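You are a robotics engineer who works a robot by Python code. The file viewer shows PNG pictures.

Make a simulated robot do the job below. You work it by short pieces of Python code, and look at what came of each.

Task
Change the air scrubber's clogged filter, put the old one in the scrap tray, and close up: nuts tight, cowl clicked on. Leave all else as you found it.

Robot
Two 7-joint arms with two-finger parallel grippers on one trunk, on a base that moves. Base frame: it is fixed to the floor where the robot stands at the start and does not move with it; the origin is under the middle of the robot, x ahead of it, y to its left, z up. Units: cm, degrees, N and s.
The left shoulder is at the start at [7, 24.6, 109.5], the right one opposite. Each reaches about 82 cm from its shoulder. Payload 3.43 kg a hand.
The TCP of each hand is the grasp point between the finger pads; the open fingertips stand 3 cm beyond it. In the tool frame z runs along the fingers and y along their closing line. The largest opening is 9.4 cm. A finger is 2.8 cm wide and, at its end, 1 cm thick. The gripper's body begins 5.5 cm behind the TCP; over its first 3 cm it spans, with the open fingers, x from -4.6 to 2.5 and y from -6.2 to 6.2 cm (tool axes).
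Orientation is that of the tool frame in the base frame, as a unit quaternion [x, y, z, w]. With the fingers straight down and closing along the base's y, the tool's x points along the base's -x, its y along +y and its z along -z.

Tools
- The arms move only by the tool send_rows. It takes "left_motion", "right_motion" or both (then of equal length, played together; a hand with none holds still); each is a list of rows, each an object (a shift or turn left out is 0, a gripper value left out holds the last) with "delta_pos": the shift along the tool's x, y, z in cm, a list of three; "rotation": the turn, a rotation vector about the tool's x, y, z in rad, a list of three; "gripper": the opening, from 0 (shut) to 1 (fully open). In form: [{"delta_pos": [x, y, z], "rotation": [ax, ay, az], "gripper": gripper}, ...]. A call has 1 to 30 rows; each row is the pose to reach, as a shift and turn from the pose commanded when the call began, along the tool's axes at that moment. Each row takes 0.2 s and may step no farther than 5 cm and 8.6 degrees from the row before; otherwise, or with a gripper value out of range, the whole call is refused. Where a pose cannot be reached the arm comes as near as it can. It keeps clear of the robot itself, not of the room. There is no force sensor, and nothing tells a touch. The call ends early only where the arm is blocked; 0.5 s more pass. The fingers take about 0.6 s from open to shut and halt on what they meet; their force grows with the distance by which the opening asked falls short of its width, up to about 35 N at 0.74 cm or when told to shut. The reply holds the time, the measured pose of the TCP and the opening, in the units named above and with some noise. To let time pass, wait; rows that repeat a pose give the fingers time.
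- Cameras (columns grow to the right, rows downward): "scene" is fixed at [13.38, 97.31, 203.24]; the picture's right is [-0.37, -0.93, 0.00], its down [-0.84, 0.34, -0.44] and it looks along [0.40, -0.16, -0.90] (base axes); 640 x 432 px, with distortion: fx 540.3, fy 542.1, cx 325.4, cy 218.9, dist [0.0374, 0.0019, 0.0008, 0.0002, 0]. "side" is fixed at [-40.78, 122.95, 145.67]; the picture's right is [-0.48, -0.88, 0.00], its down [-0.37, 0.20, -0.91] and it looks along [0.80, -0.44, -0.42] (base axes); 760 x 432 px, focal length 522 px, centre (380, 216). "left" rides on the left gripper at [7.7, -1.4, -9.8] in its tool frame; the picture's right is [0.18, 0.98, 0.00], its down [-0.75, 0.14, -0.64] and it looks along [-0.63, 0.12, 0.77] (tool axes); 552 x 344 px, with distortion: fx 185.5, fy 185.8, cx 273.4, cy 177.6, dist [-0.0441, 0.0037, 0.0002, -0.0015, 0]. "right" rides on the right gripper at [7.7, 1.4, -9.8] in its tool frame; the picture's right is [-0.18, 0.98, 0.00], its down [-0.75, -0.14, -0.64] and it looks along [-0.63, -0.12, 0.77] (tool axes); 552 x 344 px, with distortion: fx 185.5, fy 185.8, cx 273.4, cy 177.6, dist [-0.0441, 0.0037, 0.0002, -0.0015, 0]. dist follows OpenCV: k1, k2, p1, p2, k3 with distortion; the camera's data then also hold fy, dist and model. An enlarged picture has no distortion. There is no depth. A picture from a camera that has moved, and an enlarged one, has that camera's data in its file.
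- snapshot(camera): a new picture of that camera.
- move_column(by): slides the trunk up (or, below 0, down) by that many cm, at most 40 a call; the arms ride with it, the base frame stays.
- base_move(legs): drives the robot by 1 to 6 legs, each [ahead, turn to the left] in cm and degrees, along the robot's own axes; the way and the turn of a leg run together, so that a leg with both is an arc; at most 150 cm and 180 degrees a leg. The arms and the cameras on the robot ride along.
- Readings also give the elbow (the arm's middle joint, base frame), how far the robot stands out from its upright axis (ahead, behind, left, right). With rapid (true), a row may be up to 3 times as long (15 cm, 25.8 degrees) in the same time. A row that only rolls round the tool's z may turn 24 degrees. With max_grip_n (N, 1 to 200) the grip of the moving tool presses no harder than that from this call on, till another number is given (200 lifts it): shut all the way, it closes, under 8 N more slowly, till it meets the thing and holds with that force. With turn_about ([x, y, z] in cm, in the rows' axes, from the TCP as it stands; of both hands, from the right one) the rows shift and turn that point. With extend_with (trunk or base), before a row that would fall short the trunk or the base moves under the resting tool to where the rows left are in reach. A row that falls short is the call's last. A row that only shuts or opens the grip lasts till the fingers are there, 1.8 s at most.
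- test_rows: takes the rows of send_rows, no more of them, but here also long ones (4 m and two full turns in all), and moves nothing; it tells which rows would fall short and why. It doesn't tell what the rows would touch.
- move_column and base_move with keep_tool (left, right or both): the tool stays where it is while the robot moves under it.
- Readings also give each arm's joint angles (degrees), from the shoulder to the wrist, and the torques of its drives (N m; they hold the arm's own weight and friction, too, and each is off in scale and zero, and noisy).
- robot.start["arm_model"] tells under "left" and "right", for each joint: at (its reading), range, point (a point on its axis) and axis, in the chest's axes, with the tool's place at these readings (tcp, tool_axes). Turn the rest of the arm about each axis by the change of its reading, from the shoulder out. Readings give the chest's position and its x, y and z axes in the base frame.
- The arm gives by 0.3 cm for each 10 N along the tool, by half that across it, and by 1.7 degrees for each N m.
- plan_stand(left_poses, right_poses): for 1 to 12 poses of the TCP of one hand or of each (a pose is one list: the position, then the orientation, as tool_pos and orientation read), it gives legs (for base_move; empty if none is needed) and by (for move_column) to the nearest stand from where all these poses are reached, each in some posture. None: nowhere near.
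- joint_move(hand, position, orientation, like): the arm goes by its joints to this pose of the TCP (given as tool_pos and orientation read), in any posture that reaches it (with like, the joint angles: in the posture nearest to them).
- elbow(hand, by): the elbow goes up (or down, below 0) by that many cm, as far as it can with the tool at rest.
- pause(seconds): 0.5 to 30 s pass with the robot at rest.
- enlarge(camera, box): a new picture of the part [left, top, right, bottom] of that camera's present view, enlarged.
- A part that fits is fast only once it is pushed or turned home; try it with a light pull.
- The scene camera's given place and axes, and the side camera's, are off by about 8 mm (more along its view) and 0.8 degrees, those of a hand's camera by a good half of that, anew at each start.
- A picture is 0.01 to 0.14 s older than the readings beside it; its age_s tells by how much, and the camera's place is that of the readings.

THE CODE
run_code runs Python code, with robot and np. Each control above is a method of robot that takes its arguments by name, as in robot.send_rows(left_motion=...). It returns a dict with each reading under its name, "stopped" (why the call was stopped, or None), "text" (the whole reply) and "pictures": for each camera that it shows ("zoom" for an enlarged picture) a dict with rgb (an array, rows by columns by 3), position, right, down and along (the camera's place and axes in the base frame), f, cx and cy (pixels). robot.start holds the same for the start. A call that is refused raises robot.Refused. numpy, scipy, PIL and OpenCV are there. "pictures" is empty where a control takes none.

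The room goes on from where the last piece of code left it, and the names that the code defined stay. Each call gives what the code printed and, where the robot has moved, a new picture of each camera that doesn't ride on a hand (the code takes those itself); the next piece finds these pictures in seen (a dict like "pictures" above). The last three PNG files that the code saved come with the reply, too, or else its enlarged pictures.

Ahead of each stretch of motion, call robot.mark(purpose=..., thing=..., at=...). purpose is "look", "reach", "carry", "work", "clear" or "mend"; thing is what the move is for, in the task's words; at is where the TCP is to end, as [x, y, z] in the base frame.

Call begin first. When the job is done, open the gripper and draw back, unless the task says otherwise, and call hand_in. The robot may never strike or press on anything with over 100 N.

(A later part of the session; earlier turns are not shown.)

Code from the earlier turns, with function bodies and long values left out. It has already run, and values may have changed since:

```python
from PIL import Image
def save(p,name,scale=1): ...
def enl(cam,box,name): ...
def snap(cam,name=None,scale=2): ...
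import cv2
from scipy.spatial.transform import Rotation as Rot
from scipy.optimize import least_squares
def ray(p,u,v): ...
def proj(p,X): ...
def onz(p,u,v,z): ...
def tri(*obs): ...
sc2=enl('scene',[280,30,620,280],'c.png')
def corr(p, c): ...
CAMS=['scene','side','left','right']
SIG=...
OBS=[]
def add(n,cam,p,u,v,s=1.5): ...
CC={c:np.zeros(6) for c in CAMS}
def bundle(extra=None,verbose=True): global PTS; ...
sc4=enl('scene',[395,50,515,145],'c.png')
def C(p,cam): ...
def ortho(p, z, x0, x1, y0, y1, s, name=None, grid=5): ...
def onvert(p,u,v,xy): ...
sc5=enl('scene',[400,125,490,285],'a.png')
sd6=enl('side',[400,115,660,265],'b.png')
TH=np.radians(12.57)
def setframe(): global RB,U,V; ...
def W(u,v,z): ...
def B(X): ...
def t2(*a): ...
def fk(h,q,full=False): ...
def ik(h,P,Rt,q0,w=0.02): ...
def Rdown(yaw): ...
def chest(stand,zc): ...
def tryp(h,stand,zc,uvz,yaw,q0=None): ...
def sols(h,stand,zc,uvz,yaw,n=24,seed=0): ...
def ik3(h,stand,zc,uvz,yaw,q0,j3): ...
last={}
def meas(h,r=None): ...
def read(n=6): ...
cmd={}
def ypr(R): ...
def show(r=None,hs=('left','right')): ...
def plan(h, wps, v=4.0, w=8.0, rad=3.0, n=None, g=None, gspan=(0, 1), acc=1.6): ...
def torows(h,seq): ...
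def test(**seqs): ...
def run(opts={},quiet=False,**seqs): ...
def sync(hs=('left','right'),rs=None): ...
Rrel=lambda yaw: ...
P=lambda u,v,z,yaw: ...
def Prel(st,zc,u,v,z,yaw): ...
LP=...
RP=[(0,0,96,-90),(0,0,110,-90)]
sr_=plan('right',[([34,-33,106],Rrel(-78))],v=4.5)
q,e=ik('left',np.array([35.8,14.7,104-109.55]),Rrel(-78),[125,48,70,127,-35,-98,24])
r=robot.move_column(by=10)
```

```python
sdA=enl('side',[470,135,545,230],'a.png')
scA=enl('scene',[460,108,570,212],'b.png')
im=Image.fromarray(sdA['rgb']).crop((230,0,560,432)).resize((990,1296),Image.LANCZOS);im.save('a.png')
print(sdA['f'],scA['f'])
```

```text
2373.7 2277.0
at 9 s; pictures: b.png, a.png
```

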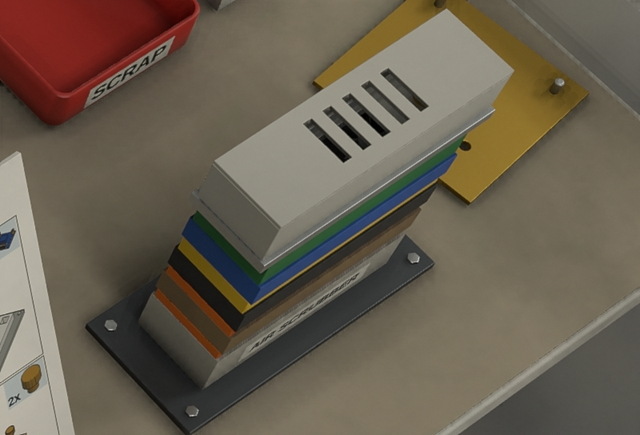

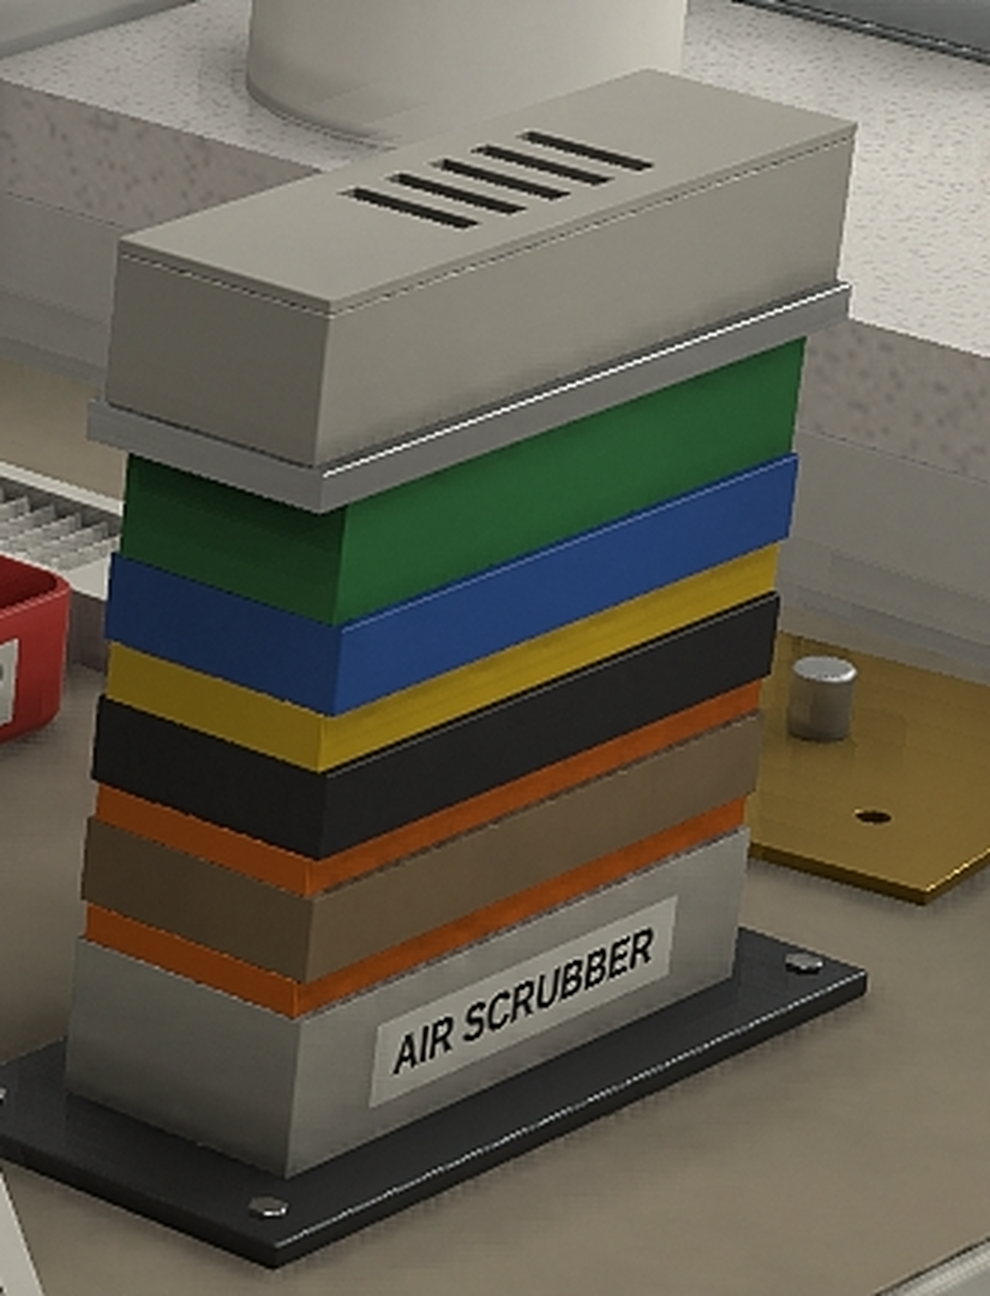

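```python
cv=lambda X,Y:(230+(X+.5)/3-.5,(Y+.5)/3-.5)
add('FL','side',sdA,*cv(267,1205),1);add('FR','side',sdA,*cv(803,960),1)
for n,a,b in [('cowlBL',(120,241),(217,160)),('cowlFL',(332,304),(281,226)),('cowlFR',(858,124),(514,71)),('cowlBR',(648,68),(449,10))]:
    add(n,'side',sdA,*cv(*a),1);add(n,'scene',scA,*b,1)
add('FL','scene',scA,192,411,1);add('FR','scene',scA,414,258,1);add('BL','scene',scA,111,325,1)
bundle()
print({n:B(PTS[n]) for n in PTS})
SA=C(sdA,'side')
LAY={'cowl':[(120,241),(332,304),(858,124)],'plate':[(90,402),(322,477),(850,284)],'greenb':[(124,554),(342,626),(793,452)],'blue':[(112,554),(341,631),(798,455)],'yellowb':[(107,698),(323,769),(775,590)],'black':[(98,700),(323,774),(780,594)],'orangeb':[(97,816),(308,895),(757,709)],'filter':[(88,818),(314,899),(761,712)],'base':[(79,938),(297,1020),(750,828)]}
for n,c in LAY.items():
    def r(x):
        hw,hl,z,du=x
        return (proj(SA,[W(hw+du,hl,z),W(-hw+du,hl,z),W(-hw+du,-hl,z)])-[cv(*a) for a in c]).ravel()
    s=least_squares(r,[2.7,7.5,95,0]);print(n,'W,L,z,du',s.x*[2,2,1,1],np.abs(s.fun).max().round(1))
```

```text
scene [ 0.41 -0.14  0.09] [0.3  0.82 0.53]
side [ 0.09 -0.18  0.11] [ 0.15 -0.15 -0.02]
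left [ 0.35 -0.1  -0.  ] [ 0.1   0.18 -0.16]
right [-0.16  0.14  0.16] [-0.11 -0.19  0.11]
BL [61.14 38.25 86.38] +- [0.43 0.31 0.44]
FL [54.28 36.8  86.45] +- [0.4  0.29 0.42]
FR [58.19 19.29 86.51] +- [0.46 0.32 0.47]
cowlBL [ 60.37  37.37 104.3 ] +- [0.41 0.3  0.39]
cowlBR [ 63.92  20.96 104.46] +- [0.48 0.34 0.44]
cowlFL [ 55.6   36.33 104.26] +- [0.39 0.29 0.39]
cowlFR [ 59.21  19.83 104.36] +- [0.46 0.34 0.43]
ypin [65.45  4.26 87.  ] +- [0.56 0.42 0.55]
rms 0.43554473170893926 []
{'BL': array([ 3.56,  8.89, 86.38]), 'FL': array([-3.45,  8.96, 86.45]), 'FR': array([-3.45, -8.97, 86.51]), 'cowlBL': array([  2.62,   8.2 , 104.3 ]), 'cowlBR': array([  2.51,  -8.6 , 104.46]), 'cowlFL': array([ -2.27,   8.22, 104.26]), 'cowlFR': array([ -2.33,  -8.67, 104.36]), 'ypin': array([  0.37, -25.23,  87.  ])}
cowl W,L,z,du [  4.92  16.96 104.41  -0.04] 0.5
plate W,L,z,du [  5.46  17.14 101.13   0.01] 0.6
greenb W,L,z,du [ 5.18 14.77 97.83 -0.07] 0.4
blue W,L,z,du [ 5.46 14.95 97.78  0.01] 0.3
yellowb W,L,z,du [ 5.18 14.89 94.87 -0.01] 0.6
black W,L,z,du [ 5.4  15.04 94.8   0.03] 0.7
orangeb W,L,z,du [ 5.17 14.82 92.28  0.03] 0.5
filter W,L,z,du [ 5.49 14.82 92.22  0.07] 0.2
base W,L,z,du [ 5.38 15.02 89.68  0.02] 0.6
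at 9 s; pictures: none, as the robot has not moved
```

```python
def drive(legs):
    x=y=h=0
    for a,t in legs:
        t=np.radians(t);c=a if abs(t)<1e-6 else 2*a/t*np.sin(t/2)
        x+=c*np.cos(h+t/2);y+=c*np.sin(h+t/2);h+=t
    return np.array([x,y,np.degrees(h)])
goal=np.r_[W(-38,-7,0)[:2],0.6]
s=least_squares(lambda x:drive([[4,x[0]],[x[1],0],[4,x[2]]])-goal,[34,20,-33]);print(s.x)
legs=[[4,float(s.x[0])],[float(s.x[1]),0],[4,float(s.x[2])]]
r=robot.base_move(legs=legs);last.update(r);print(r['text']);show();print(B(r['chest position']))
pL=snap('left','a.png')
```

```text
[ 34.48  20.03 -33.88]
time_s: 13.9
left_tool_pos: [59.82, 28.61, 114.06]
left_orientation: [0.627, 0.779, 0.0, -0.001]
left_width: 9.41
left_joint angles: [137.7, 50.2, 67.2, 127.0, -24.9, -103.6, 23.6]
left_joint torques: [9.91, -2.22, 7.11, -4.53, 0.02, -0.05, 0.02]
left_elbow: [45.5, 58.96, 133.77]
right_tool_pos: [58.44, -19.31, 115.93]
right_orientation: [0.626, 0.78, 0.001, -0.001]
right_width: 9.38
right_joint angles: [122.1, 87.1, 87.8, 129.1, 53.0, 145.5, -114.1]
right_joint torques: [6.94, -5.42, 6.09, -3.14, 0.06, 0.03, -0.12]
right_elbow: [35.31, -39.71, 121.74]
trunk travel left (down, up): [-77.5, 6.5]
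robot x, y, heading: [24.03, 13.67, 0.8]
stands out: [42.2, 27.2, 52.3, 60.1]
chest position: [24.2, 13.7, 119.51]
chest axes: [[1.0, 0.0084, -0.0004], [-0.0084, 1.0, 0.0004], [0.0004, -0.0004, 1.0]]
left uvz [  0.17  -0.23 114.06] yaw,tilt [-90.23  -0.07   0.09] w 9.41 q [137.7, 50.2, 67.2, 127.0, -24.9, -103.6, 23.6] el [ -7.  33. 134.]
right uvz [-11.6  -46.7  115.93] yaw,tilt [-90.07   0.02   0.16] w 9.38 q [122.1, 87.1, 87.8, 129.1, 53.0, 145.5, -114.1] el [-39. -62. 122.]
t 13.9 chest [24.2, 13.7, 119.51] stopped None
[-37.84  -7.03 119.51]
at 14 s; pictures: scene, side, a.png
```

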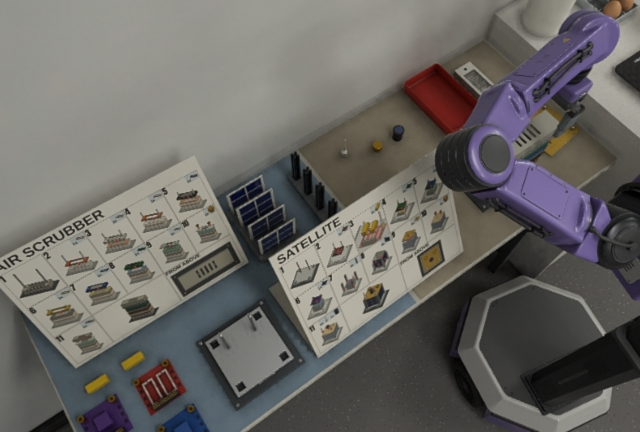

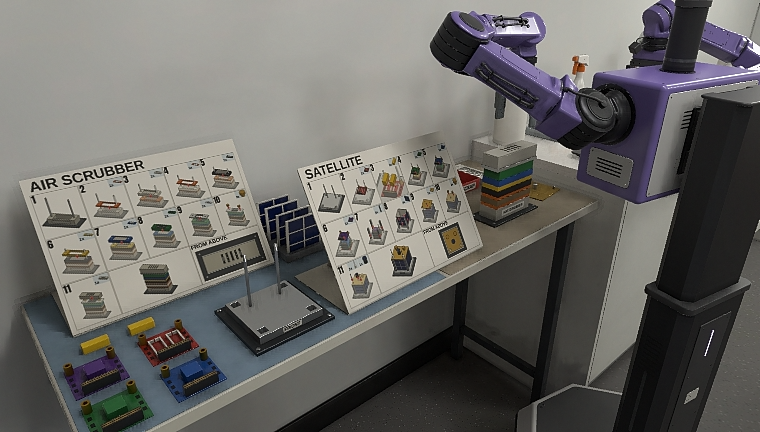

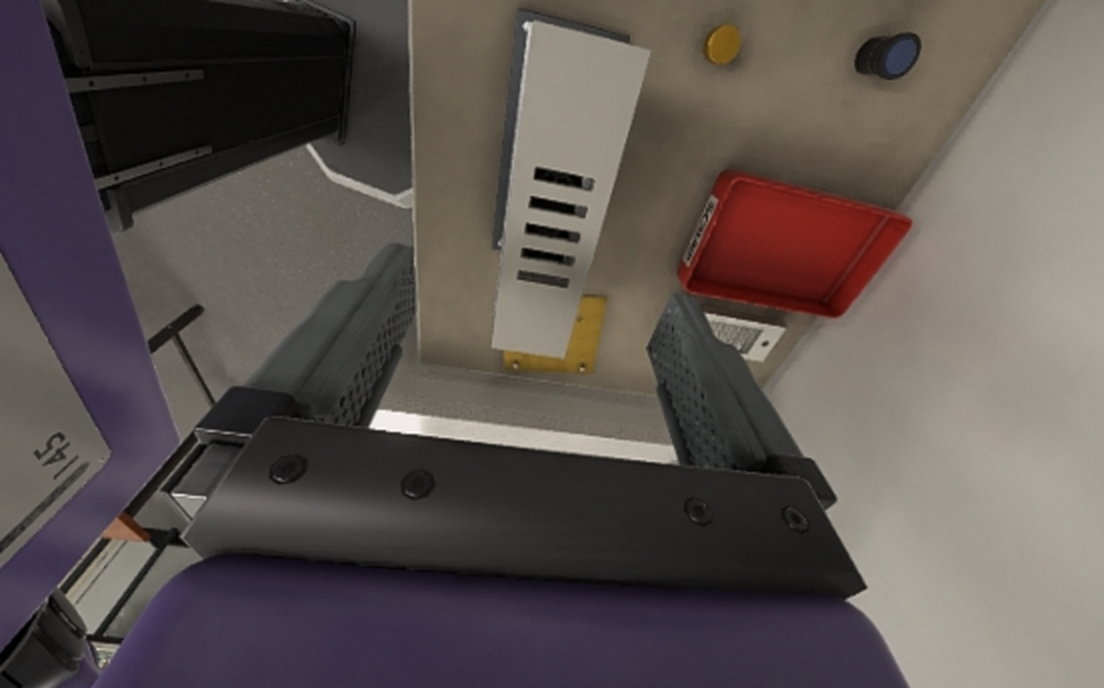

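```python
h1a=enl('left',[225,0,385,100],'a.png')
h1b=enl('left',[185,105,365,215],'b.png')
sdB=enl('side',[470,85,550,175],'c.png')
print({k:v for k,v in h1a.items() if k!='rgb'})
```

```text
{'position': array([ 56.83,  35.8 , 123.84]), 'right': array([ 0.92,  0.39, -0.  ]), 'down': array([ 0.3 , -0.71,  0.64]), 'along': array([ 0.25, -0.59, -0.77]), 'f': 583.8, 'cx': 167.8, 'cy': 592.6, 'age_s': 0.03}
at 14 s; pictures: a.png, b.png, c.png
```

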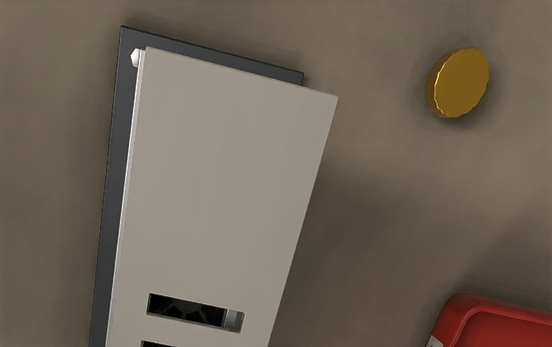

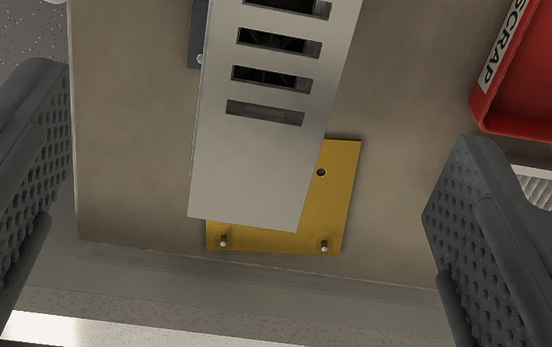

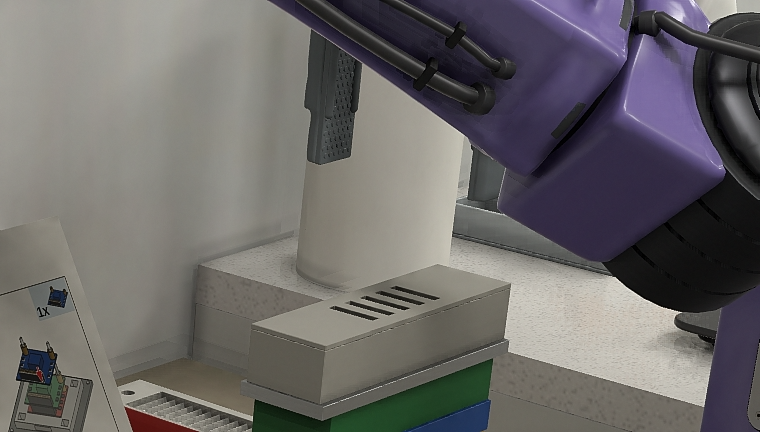

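```python
def big(p,name,s=2,crop=None):
    im=Image.fromarray(p['rgb'])
    if crop: im=im.crop(crop)
    im.resize((int(im.width*s),int(im.height*s)),Image.BICUBIC).save(name)
fa=enl('left',[160,115,240,180],'a.png');big(fa,'a.png')
fb=enl('left',[300,135,380,200],'b.png');big(fb,'b.png')
fc=enl('left',[80,190,440,310],'c.png');big(fc,'c.png')
```

```text
at 14 s; pictures: a.png, b.png, c.png
```

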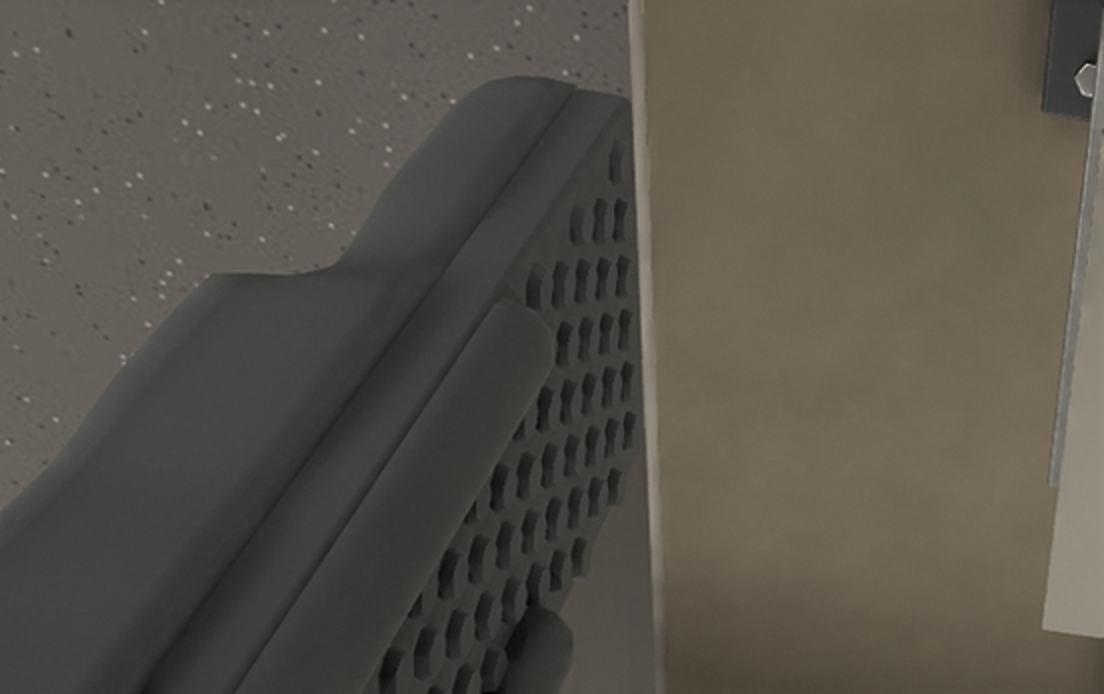

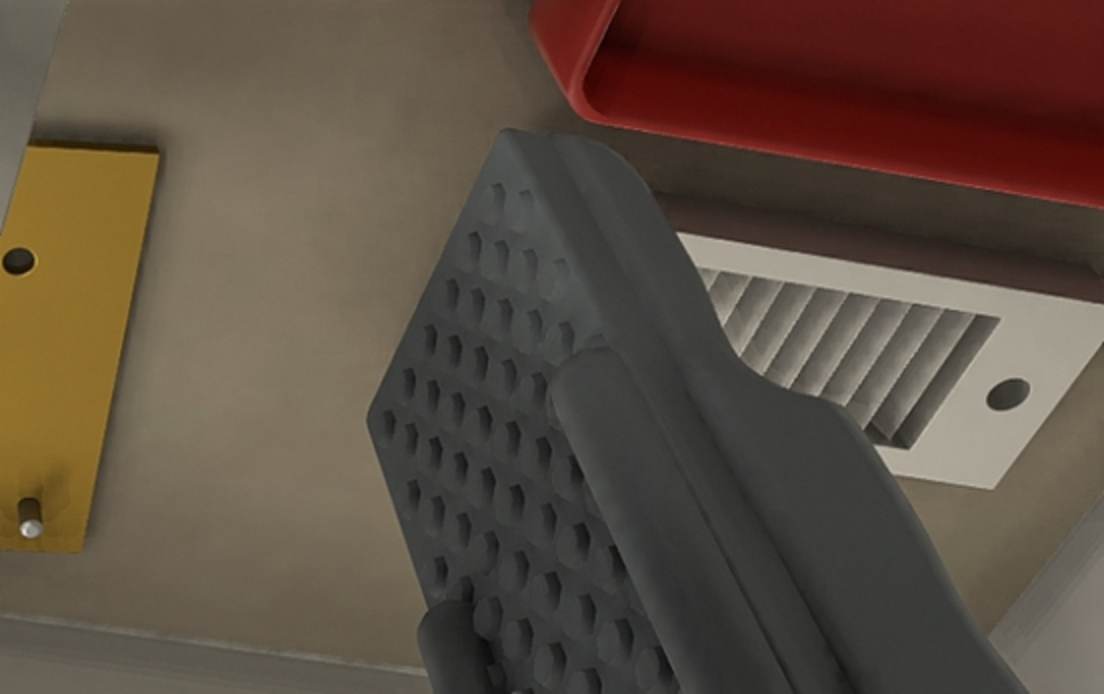

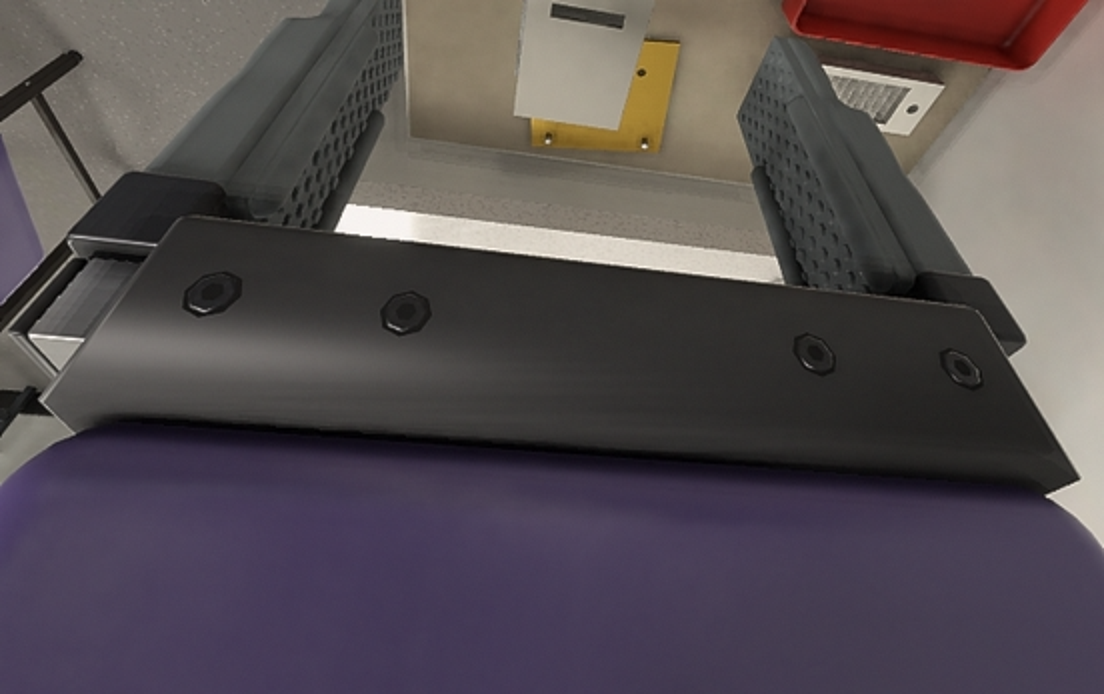

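```python
def _orth(M):
    a,_,b=np.linalg.svd(M);return a@b
NOM={'left':(np.array([7.68,-1.43,-9.78]),_orth(np.c_[[.1845,.9828,0],[-.754,.1416,-.6414],[-.6304,.118,.7672]])),
     'right':(np.array([7.68,1.43,-9.78]),_orth(np.c_[[-.1845,.9828,0],[-.754,-.1416,-.6414],[-.6304,-.118,.7672]]))}
def toolpose(p,h):
    Rc=_orth(np.c_[p['right'],p['down'],p['along']]);R=Rc@NOM[h][1].T
    return np.array(p['position'])-R@NOM[h][0],R
def intool(p,h,c=None):
    q=dict(p);q['position']=NOM[h][0];q['right'],q['down'],q['along']=NOM[h][1].T
    return corr(q,CC[h] if c is None else c)
TOBS=[] # (cam,pic,name,sign y,u,v,sigma, half opening or None)
def addt(h,p,n,sy,u,v,s=1.,hw=None,sc=2): TOBS.append((h,{k:w for k,w in p.items() if k!='rgb'},n,sy,(u+.5)/sc-.5,(v+.5)/sc-.5,s,hw))
addt('left',fa,'tipN',-1,629,99,2,4.7);addt('left',fb,'tipN',1,503,129,2,4.7);addt('left',fa,'tipF',-1,638,452,5,4.7);addt('left',fb,'tipF',1,367,418,2,4.7)
for n,a,b in [('so',(212,292),(963,368)),('si',(406,311),(815,354)),('b1',(175,217),(978,310)),('b2',(42,398),(1081,479))]:
    addt('left',fc,n,-1,*a,.7);addt('left',fc,n,1,*b,.7)
TP={'tipN':[1.2,0,3],'tipF':[-1.2,0,3],'so':[2.5,4.2,-6.3],'si':[2.5,2.5,-6.3],'b1':[2.5,5,-5.5],'b2':[2.5,5,-8]}
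VP={}
def vkey(p,cam): return (cam,)+tuple(np.round(p['position'],2))
def CV(p,cam):
    q=corr(p,CC[cam]);k=vkey(p,cam)
    return corr(q,VP[k]) if k in VP else q
def bundle(extra=None,verbose=True):
    global PTS
    from collections import Counter
    cnt=Counter(o[0] for o in OBS);names=sorted(n for n in cnt if cnt[n]>1)
    obs=[o for o in OBS if o[0] in names];tn=sorted(TP)
    vs=sorted({vkey(o[2],o[1]) for o in obs if o[1] in('left','right')})
    X0=[tri(*[(corr(o[2],CC[o[1]]),o[3],o[4]) for o in obs if o[0]==n])[0] for n in names]
    a=24;b=a+3*len(names);c_=b+3*len(tn)
    def un(x): return {c:x[6*i:6*i+6] for i,c in enumerate(CAMS)},dict(zip(names,x[a:b].reshape(-1,3))),dict(zip(tn,x[b:c_].reshape(-1,3))),dict(zip(vs,x[c_:].reshape(-1,6)))
    def res(x):
        Cc,P,T,Vv=un(x);r=[];cache={}
        for n,c,p,u,v,s in obs:
            k=vkey(p,c)
            if k not in cache:
                q=corr(p,Cc[c]); cache[k]=corr(q,Vv[k]) if k in Vv else q
            q=dict(p);q.update({kk:cache[k][kk] for kk in('position','right','down','along')})
            r.append((proj(q,P[n])[0]-[u,v])/s)
        for h,p,n,sy,u,v,s,hw in TOBS:
            X=T[n].copy();X[1]=sy*(X[1]+(hw or 0));r.append((proj(intool(p,h,Cc[h]),X)[0]-[u,v])/s)
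        r+=[Cc[c]/SIG[c] for c in CAMS]+[Vv[k]/np.r_[[.06]*3,[np.radians(.1)]*3] for k in vs]
        r.append([(T['tipN'][2]-2.97)/.08,(T['tipF'][2]-T['tipN'][2])/.02,(T['tipN'][0]+T['tipF'][0])/.03,T['tipN'][1]/.08,(T['tipF'][1]-T['tipN'][1])/.02,(T['so'][0]-T['si'][0])/.01,(T['so'][2]-T['si'][2])/.01,(T['b1'][2]+5.5)/.3,(T['b2'][0]-2.5)/.5,(T['so'][0]-2.5)/.5])
        if extra: r.append(np.atleast_1d(extra(P,Cc)))
        return np.concatenate(r)
    x0=np.r_[np.concatenate([CC[c] for c in CAMS]),np.ravel(X0),np.ravel([TP[n] for n in tn]),np.ravel([VP.get(k,np.zeros(6)) for k in vs])]
    s=least_squares(res,x0,x_scale='jac',max_nfev=25)
    Cc,PTS,T,Vv=un(s.x);CC.update(Cc);TP.update(T);VP.update(Vv)
    sd=np.sqrt(np.diag(np.linalg.pinv(s.jac.T@s.jac)))
    if verbose:
        for i,c in enumerate(CAMS): print(c,CC[c][:3],np.degrees(CC[c][3:]),'+-',sd[6*i:6*i+3],np.degrees(sd[6*i+3:6*i+6]))
        for i,n in enumerate(names): print(n,B(PTS[n]),'+-',sd[a+3*i:a+3+3*i])
        print(TP)
        al=obs+[(o[2],o[0]) for o in TOBS];rr=s.fun[:2*len(al)].reshape(-1,2)
        print('rms',np.sqrt((rr**2).mean()),[(o[0],o[1],r.round(1)) for o,r in zip(al,rr) if np.abs(r).max()>1.8])
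add('cowlFL','left',h1a,147,47,1);add('cowlBL','left',h1a,338,97,1);add('cowlFR','left',h1b,187,217,1);add('cowlBR','left',h1b,295,233,1)
add('FL','left',h1a,137,57,1.5);add('FR','left',fa,1089/2,79/2,2);add('ypin','left',h1b,223,244,2)
for n,a in [('cowlBL',(251,324)),('cowlFL',(326,346)),('cowlFR',(511,283)),('cowlBR',(438,265))]: add(n,'side',sdB,*a,1.2)
def ex(P,Cc): return [(P[n][2]-P['cowlFL'][2])/.03 for n in('cowlBL','cowlFR','cowlBR')]+[(P[n][2]-P['FL'][2])/.03 for n in('BL','FR')]
bundle(ex)
tp=toolpose(h1a,'left');print(B(tp[0]),ypr(tp[1]))
print('side sees finger tip',B(onvert(CV(sdB,'side'),321,163,W(4.87,.95,0)[:2])),B(onvert(CV(sdB,'side'),351,156,W(4.87,-1.45,0)[:2])))
print('spare nut',B(onz(CV(h1a,'left'),461,82,87.8)))
```

```text
scene [ 0.04 -0.12  0.46] [0.36 0.83 0.43] +- [0.34 0.38 0.52] [0.18 0.17 0.18]
side [-0.19 -0.47 -0.08] [-0.14 -0.22 -0.06] +- [0.4  0.41 0.64] [0.17 0.18 0.15]
left [ 0.13 -0.1   0.62] [ 0.26  0.3  -0.31] +- [0.04 0.07 0.16] [0.19 0.13 0.08]
right [-0.28  0.14  0.43] [-0.11 -0.37  0.12] +- [0.25 0.23 0.32] [0.25 0.24 0.26]
BL [ 4.14  8.77 85.72] +- [0.13 0.11 0.21]
FL [-2.86  8.76 85.72] +- [0.1  0.1  0.21]
FR [-2.84 -9.28 85.73] +- [0.11 0.13 0.21]
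cowlBL [  3.18   8.17 103.79] +- [0.09 0.09 0.18]
cowlBR [  3.16  -8.85 103.79] +- [0.11 0.12 0.18]
cowlFL [ -1.75   8.19 103.79] +- [0.08 0.08 0.18]
cowlFR [ -1.76  -8.84 103.79] +- [0.09 0.12 0.18]
ypin [  1.04 -25.68  86.17] +- [0.19 0.24 0.27]
{'tipN': array([1.35, 0.05, 2.95]), 'tipF': array([-1.35,  0.05,  2.95]), 'so': array([ 2.47,  3.87, -6.42]), 'si': array([ 2.47,  2.12, -6.42]), 'b1': array([ 2.3 ,  4.74, -5.52]), 'b2': array([ 2.45,  4.57, -7.43])}
rms 0.4250900956437625 []
[  0.19  -0.26 114.06] [-90.32  -0.1   -0.03]
side sees finger tip [  4.9    0.97 111.11] [  4.75  -1.53 111.11]
spare nut [11.96 10.57 87.8 ]
at 14 s; pictures: none, as the robot has not moved
```

```python
O=W(0.68,-0.30,0);TH+=np.radians(-0.03);setframe()
sync()
cmd['left']=((cmd['left'][0]+tp[0])/2,Rot.from_matrix([cmd['left'][1],tp[1]]).mean().as_matrix())
G=lambda w:w/9.4
R90=Rdown(-90)
LOG=[]
def go(h,wps,opts={},quiet=False,**kw):
    r=run(opts,True,**{h:plan(h,wps,**kw)})
    P,R=meas(h,r);e=RB.T@(P-cmd[h][0]);er=np.degrees(RB.T@Rot.from_matrix(R@cmd[h][1].T).as_rotvec());LOG.append((h,B(cmd[h][0]),e,er))
    if not quiet: print(h,'cmd',B(cmd[h][0]),'err',e,er,'w',r[h+'_width'],'q',r[h+'_joint angles'],'tq',r[h+'_joint torques'],'ch',r['chest position'][2],'t',r['time_s'])
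    return r
robot.mark(purpose='reach',thing='cowl',at=[float(x) for x in W(0,0,104.1)])
go('left',[(W(0,0,108.5),R90),(W(0,0,104.1),R90)],v=[3,1.5],g=G(7.0),gspan=(0,.6))
h2=snap('left','a.png')
h2a=enl('left',[225,0,385,100],'b.png')
sdC=enl('side',[470,115,550,205],'c.png')
tp=toolpose(h2,'left');print(B(tp[0]),ypr(tp[1]))
```

```text
left cmd [  0.    0.  104.1] err [ 0.08 -0.02 -0.19] [ 0.2   0.3  -0.04] w 6.99 q [125.6, 50.3, 61.4, 131.7, -46.1, -90.6, 22.3] tq [10.27, -1.94, 7.49, -2.84, 0.08, -0.01, -0.03] ch 119.54 t 16.0
[ -0.11  -0.02 104.04] [-90.22  -0.24   0.08]
at 16 s; pictures: scene, side, a.png, b.png, c.png
```

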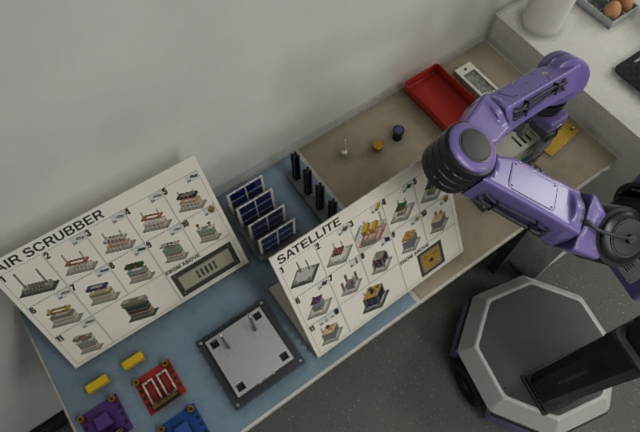

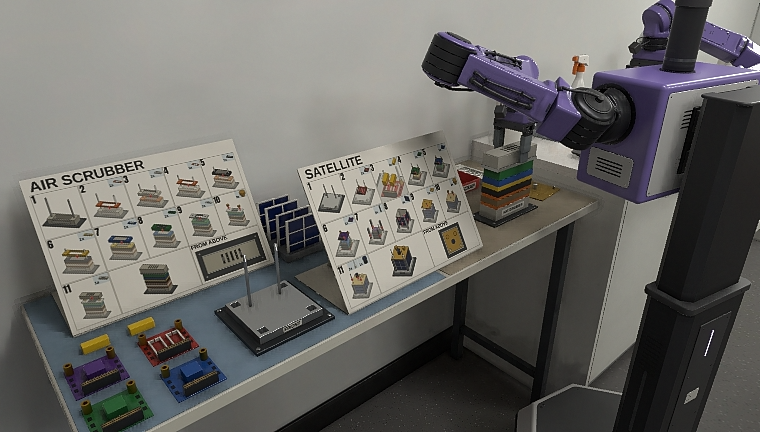

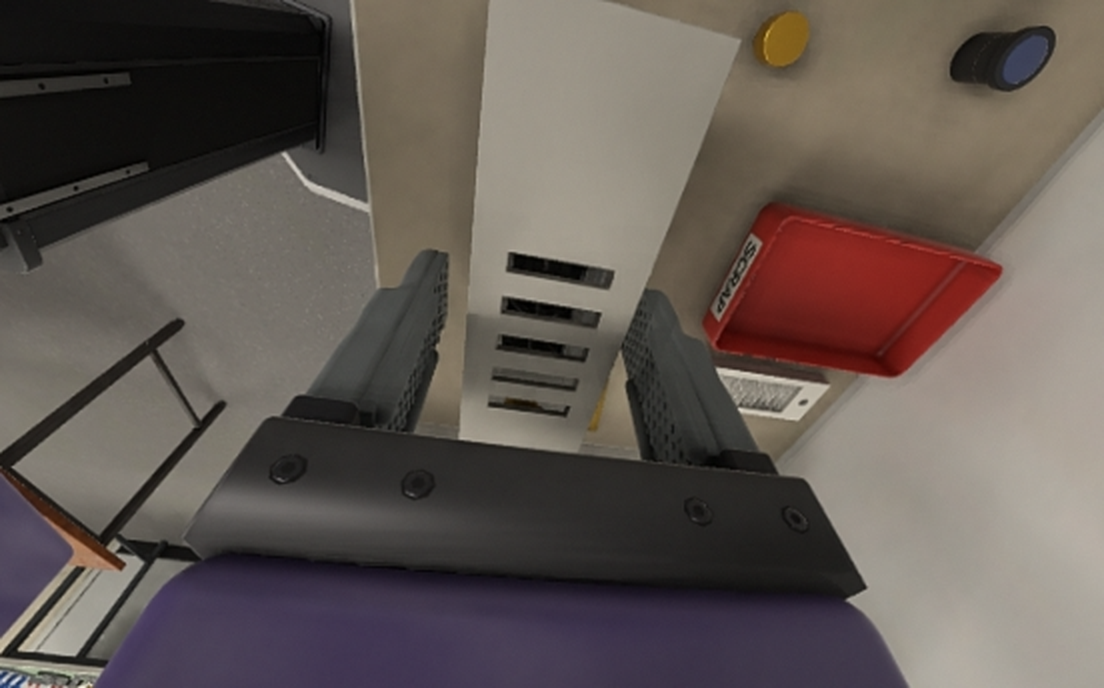

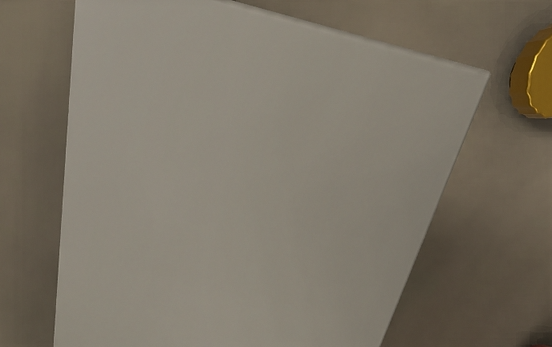

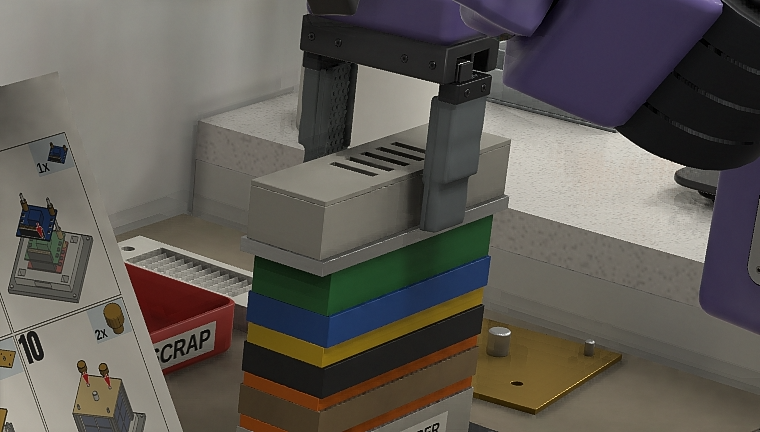

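```python
from scipy.ndimage import map_coordinates,gaussian_filter1d
def Tz(p,h,u,v,z): return onz(intool(p,h),u,v,z)
def edge_t(p,h,A,Bq,n=15,rng=.35,world=False,cam=None,ch=None,sign=0):
    # refine the 3D line A-B (tool frame, or base if world), lying in a z plane; search across it in that plane. returns the points found
    q=CV(p,cam) if world else intool(p,h);A=np.array(A,float);Bq=np.array(Bq,float)
    d=(Bq-A)/np.linalg.norm(Bq-A);nn=np.array([-d[1],d[0],0]);im=p['rgb'].astype(float);out=[]
    ts=np.linspace(-rng,rng,141)
    for s in np.linspace(0,1,n):
        acc=0;ok=True
        for k in(-.08,-.04,0,.04,.08):
            uv=proj(q,A+(Bq-A)*s+k*d+ts[:,None]*nn)
            if uv.min()<1 or uv[:,0].max()>im.shape[1]-2 or uv[:,1].max()>im.shape[0]-2: ok=False;break
            acc=acc+np.array([map_coordinates(im[...,c],[uv[:,1],uv[:,0]],order=1) for c in range(3)])
        if not ok: continue
        g=gaussian_filter1d(acc,3,axis=1,order=1);m=np.linalg.norm(g,axis=0) if not sign else sign*g.sum(0)
        out.append(A+(Bq-A)*s+ts[np.argmax(m)]*nn)
    return np.array(out)
def fitl(E,ax=0):
    x,y=E[:,ax],E[:,1-ax];m=np.ones(len(x),bool)
    for i in range(4):
        k=np.polyfit(x[m],y[m],1);r=y-np.polyval(k,x);m=np.abs(r)<=max(2.5*np.median(np.abs(r)),.008)
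    return k[1],np.degrees(k[0]),np.std(r[m]),m.sum()
zt=104.0-103.79
for sy in(-1,1):
    E=edge_t(h2,'left',[7,sy*2.48,zt],[-5,sy*2.48,zt],25);print(sy,np.round(fitl(E),3))
print(Tz(h2a,'left',490,72,zt))
```

```text
-1 [-2.46 -0.15  0.01 22.  ]
1 [ 2.53 -0.18  0.   16.  ]
[8.47 2.52 0.21]
at 16 s; pictures: none, as the robot has not moved
```

```python
def setg(h,g,opts={},n=1):
    r=run(opts,True,**{h:[(cmd[h][0],cmd[h][1],g)]*n});print(h,'w',r[h+'_width'],'pos',B(r[h+'_tool_pos']),'tq',r[h+'_joint torques'],'t',r['time_s']);return r
robot.mark(purpose='work',thing='cowl',at=[float(x) for x in W(0,0,109.5)])
setg('left',0)
go('left',[(W(0,0,105.6),R90)],v=.4)
sdD=enl('side',[470,115,550,205],'c.png')
h3=snap('left','a.png')
```

```text
left w 5.35 pos [  0.12  -0.01 103.91] tq [10.11, -1.92, 6.95, -1.69, 0.36, -0.11, 0.04] t 17.0
left cmd [  0.    0.  105.6] err [-0.08 -0.01 -0.12] [ 0.2   0.3  -0.04] w 5.35 q [127.9, 50.2, 62.0, 131.2, -42.8, -92.1, 22.1] tq [11.08, -1.66, 7.81, -3.26, 0.1, -0.1, 0.0] ch 119.54 t 18.4
at 18 s; pictures: scene, side, c.png, a.png
```

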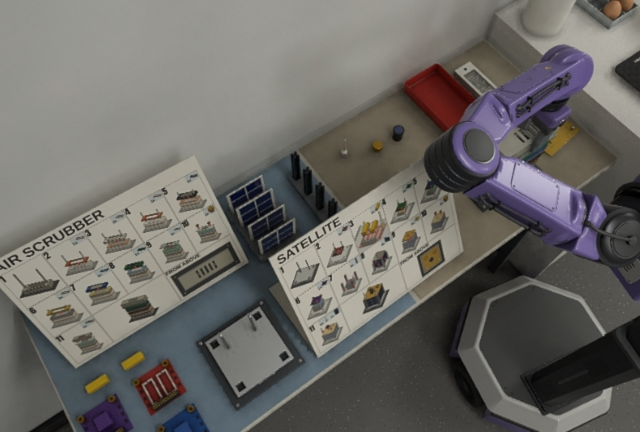

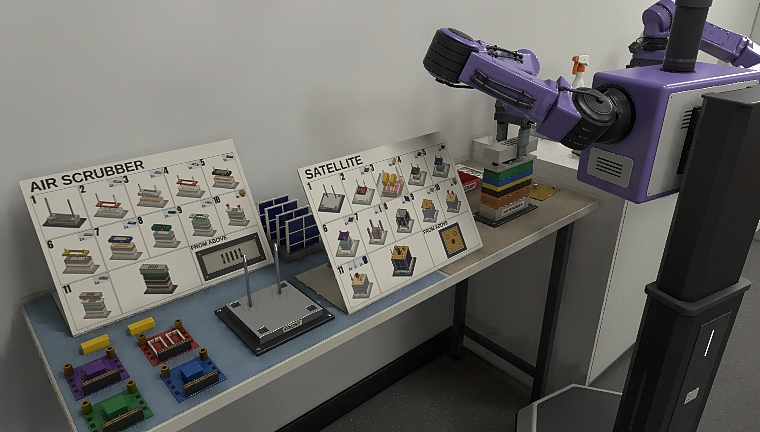

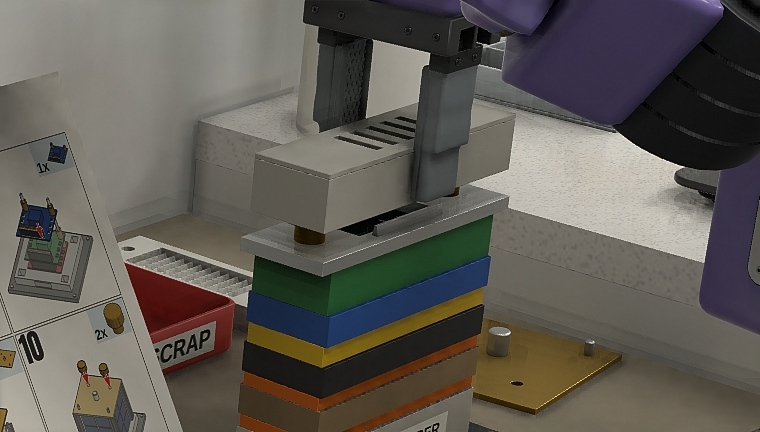

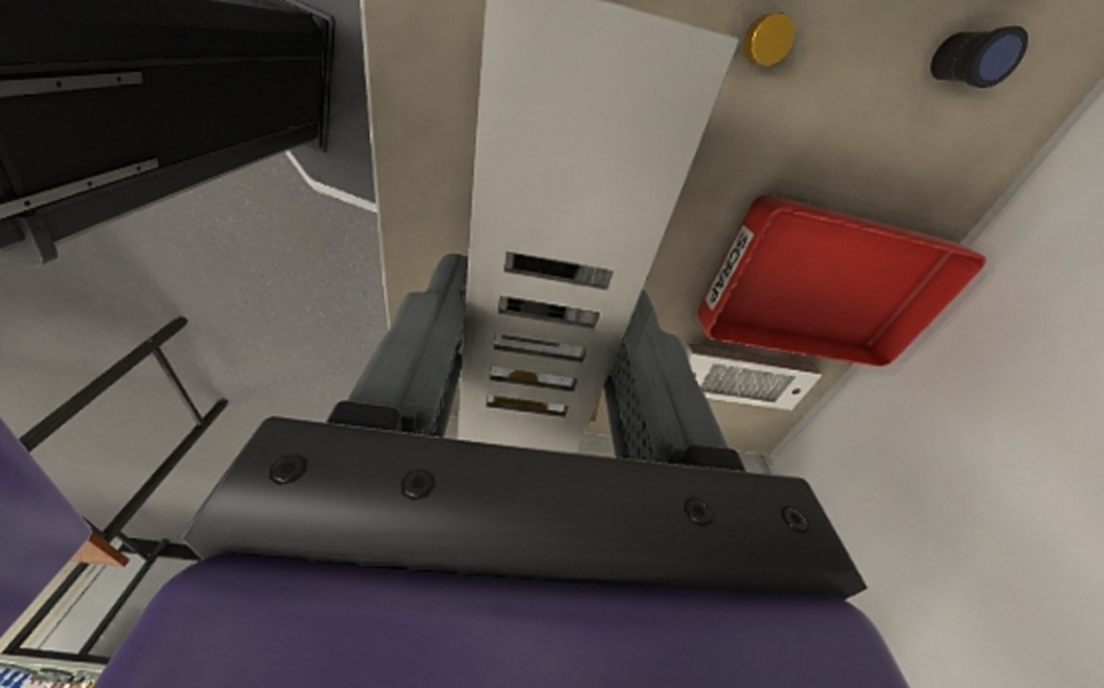

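```python
ZT=84.95
ortho(CV(sc2,'scene'),ZT,45,101,-5,55,14,'a.png')
def orthoB(p,z,u0,u1,v0,v1,s,name=None,grid=5,tool=False):
    us=np.arange(u1,u0,-1/s);vs=np.arange(v1,v0,-1/s);A,Bv=np.meshgrid(us,vs,indexing='ij')
    X=np.c_[A.ravel(),Bv.ravel(),np.full(A.size,z)]
    if not tool: X=X@RB.T+O
    else: X[:,1]*=-1
    uv=proj(p,X).astype(np.float32)
    im=cv2.remap(p['rgb'],uv[:,0].reshape(A.shape),uv[:,1].reshape(A.shape),cv2.INTER_CUBIC)
    if grid:
        ov=im.copy()
        for x in np.arange(np.ceil(u0/grid)*grid,u1,grid):
            r=int(round((u1-x)*s));cv2.line(ov,(0,r),(im.shape[1],r),(0,255,255),1);cv2.putText(im,'%g'%x,(2,r-2),0,.4,(255,255,0),1)
        for y in np.arange(np.ceil(v0/grid)*grid,v1,grid):
            c=int(round((v1-y)*s));cv2.line(ov,(c,0),(c,im.shape[0]),(0,255,255),1);cv2.putText(im,'%g'%(-y if tool else y),(c+2,10),0,.4,(255,255,0),1)
        im=cv2.addWeighted(im,.75,ov,.25,0)
    if name: Image.fromarray(im).save(name)
    return im
orthoB(CV(pL,'left'),ZT,-16,40,-34,22,15,'a.png')
S5=CV(sc5,'scene');D6=CV(sd6,'side');S2=CV(sc2,'scene');S4=CV(sc4,'scene')
print('board top',t2((S5,314,53),(D6,128,43)),'bot',t2((S5,370,343),(D6,244,379)),'bench corner',t2((S2,611,226),(D6,578,246)))
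print('front edge',B(onz(CV(pL,'left'),206,20,ZT)),B(onz(CV(pL,'left'),209,178,ZT)))
print('yplate',[B(onz(S2,*uv,ZT+.4)) for uv in [(482,127),(546,173),(497,219),(433,168)]])
# rail ends, from the open-finger pictures
for n,p,uv,y in [('near rail start, +y finger',fb,(590/2,348/2),4.7),('near rail crest',fb,(551/2,392/2),4.47),('near rail start, -y',fa,(510/2,298/2),-4.7),('crest',fa,(555/2,345/2),-4.47),('far rail',fb,(445/2,601/2),4.7)]:
    o_,d_=ray(intool(p,'left'),*uv);print(n,o_+d_*(y-o_[1])/d_[1])
f2=enl('left',[170,120,370,240],'b.png');big(f2,'b.png')
r2=enl('right',[150,100,400,240],'c.png');big(r2,'c.png')
```

```text
board top (array([  5.64,  21.23, 111.5 ]), [0.05, 0.05]) bot (array([-9.5 , 21.03, 85.39]), [0.09, 0.09]) bench corner (array([-12.9 , -28.69,  84.72]), [0.1, 0.1])
front edge [-12.58   6.54  84.95] [-12.84 -27.18  84.95]
yplate [array([ 10.93, -25.45,  85.35]), array([ -0.83, -27.2 ,  85.35]), array([ -2.44, -15.1 ,  85.35]), array([  9.63, -13.73,  85.35])]
near rail start, +y finger [1.22 4.7  0.48]
near rail crest [1.   4.47 0.25]
near rail start, -y [ 1.31 -4.7   0.38]
crest [ 1.05 -4.47  0.37]
far rail [-1.07  4.7   0.55]
at 18 s; pictures: a.png, b.png, c.png
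```

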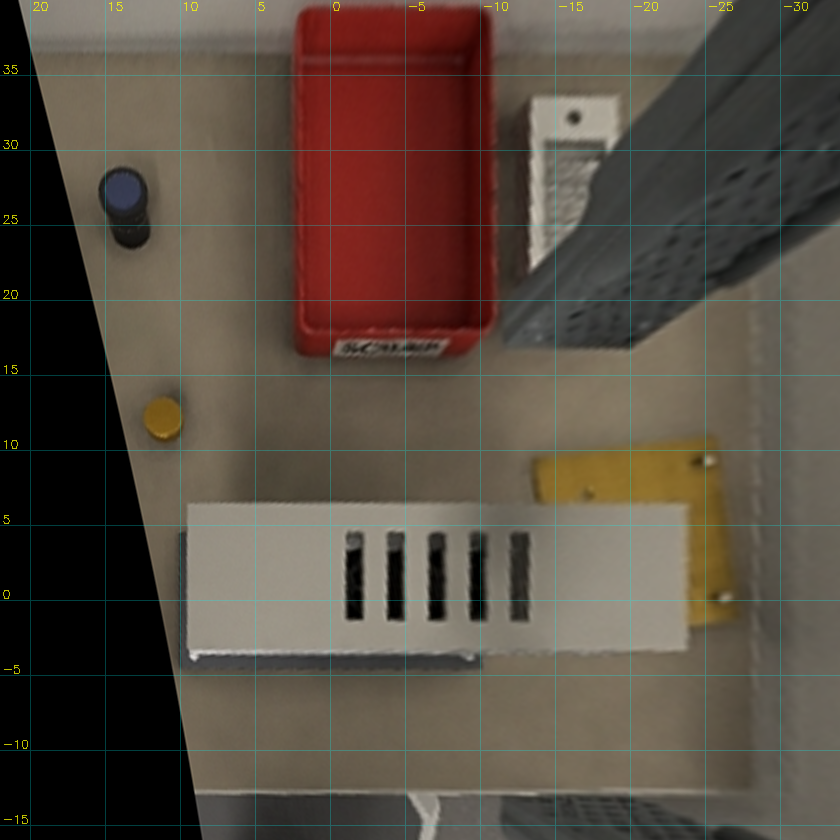

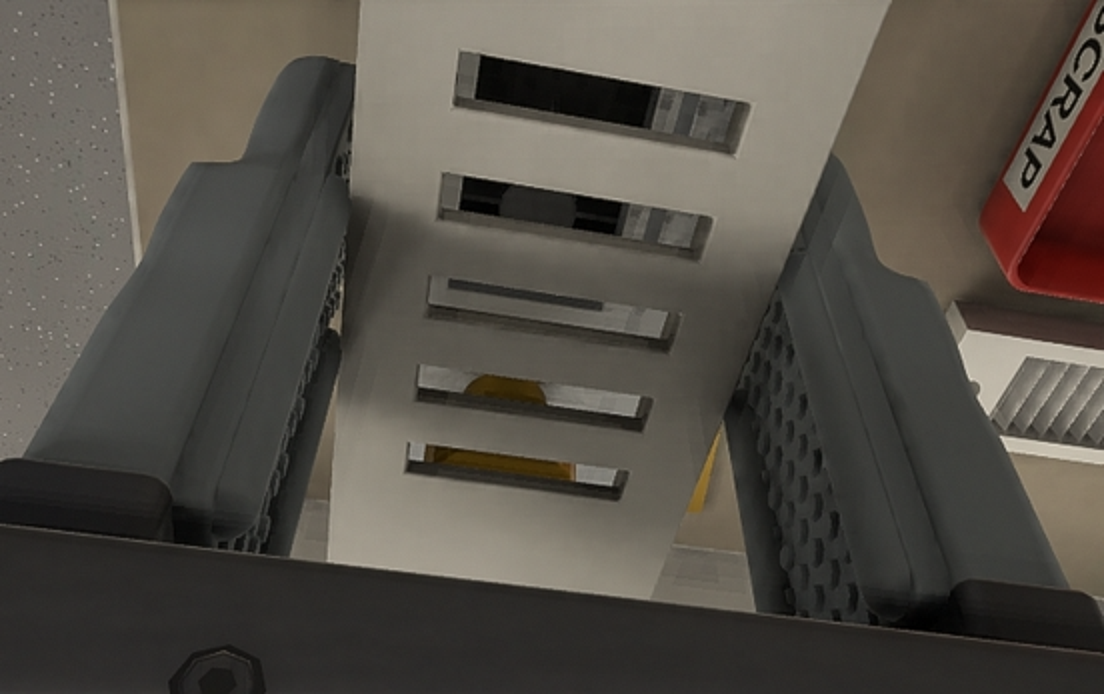

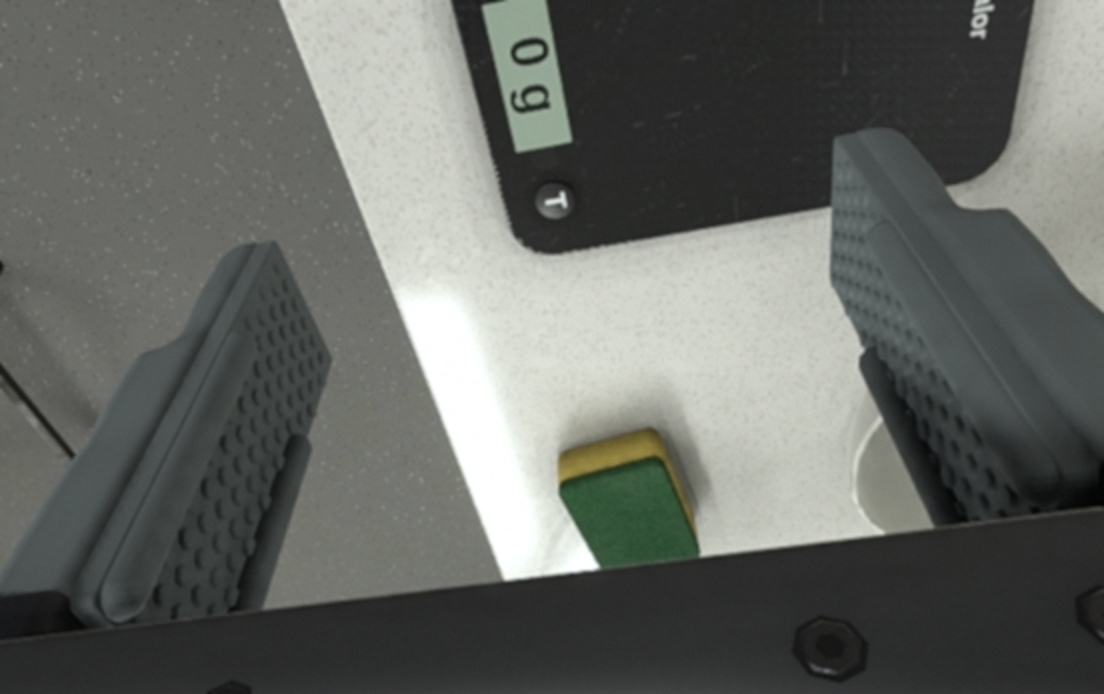

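```python
def chestpose():
    return np.array(last['chest position']),_orth(np.array(last['chest axes']).T)
def simq(h,seq,q=None,dz=0):
    c,Rc=chestpose();c=c+[0,0,dz];q=np.array(last[h+'_joint angles'] if q is None else q,float);out=[]
    for P,R,_ in seq:
        q,e=ik(h,Rc.T@(P-c),Rc.T@R,q);pts=fk(h,q,True)[2];out.append((q,e,np.array([B(c+Rc@p) for p in pts])))
    return out
def boarddist(X):
    a=np.array([-9.5,85.4]);b=np.array([5.7,111.6]);p=X[...,[0,2]];t=np.clip((p-a)@(b-a)/((b-a)@(b-a)),0,1)
    return np.sqrt(np.sum((p-a-t[...,None]*(b-a))**2,-1)+np.maximum(21-X[...,1],0)**2)
def clear(pts):
    s=np.linspace(0,1,12)[:,None]
    return round(float(min(boarddist(pts[1]+s*(pts[3]-pts[1])).min()-6,boarddist(pts[3])-8,boarddist(pts[3]+s*(pts[5]-pts[3])).min()-5.5)),1)
def pre(h,seq,q=None,dz=0):
    o=simq(h,seq,q,dz);print('pred q',o[-1][0].round(0),'el',o[-1][2][3].round(0),'max ik err',round(max(a[1] for a in o),2),'board clearance',min(clear(a[2]) for a in o));return o[-1][0]
A_=(-7.7,-18.5)
wp=[(W(0,0,109.5),R90),(W(-6,-14,109),R90),(W(*A_,100),R90),(W(*A_,90.5),R90),(W(*A_,88.5),R90)]
seq=plan('left',wp,v=[3,4,4,3.5,.8],rad=[2,5,3,0]);pre('left',seq);r=test(left=seq);print(len(seq))
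assert 'every row' in r['text']
robot.mark(purpose='carry',thing='cowl',at=[float(x) for x in W(*A_,88.5)])
go('left',wp,v=[3,4,4,3.5,.8],rad=[2,5,3,0])
show(hs=['left'])
sdE=enl('side',[470,130,600,240],'a.png')
h4=snap('left','b.png')
```

```text
pred q [107.   1.  57. 109. -65. -63.  40.] el [  0.   8. 127.] max ik err 0.0 board clearance 12.8
every row is in reach
15
left cmd [ -7.7 -18.5  88.5] err [0.01 0.1  0.16] [-0.07  0.09 -0.11] w 5.35 q [107.9, 0.8, 57.6, 110.1, -64.6, -63.7, 40.7] tq [11.97, 1.75, 7.52, -1.34, -0.08, 0.05, 0.04] ch 119.23 t 21.8
left uvz [ -7.69 -18.4   88.66] yaw,tilt [-90.11  -0.09  -0.07] w 5.35 q [107.9, 0.8, 57.6, 110.1, -64.6, -63.7, 40.7] el [  0.   8. 127.]
t 21.8 chest [24.14, 13.65, 119.23] stopped None
at 22 s; pictures: scene, side, a.png, b.png
```

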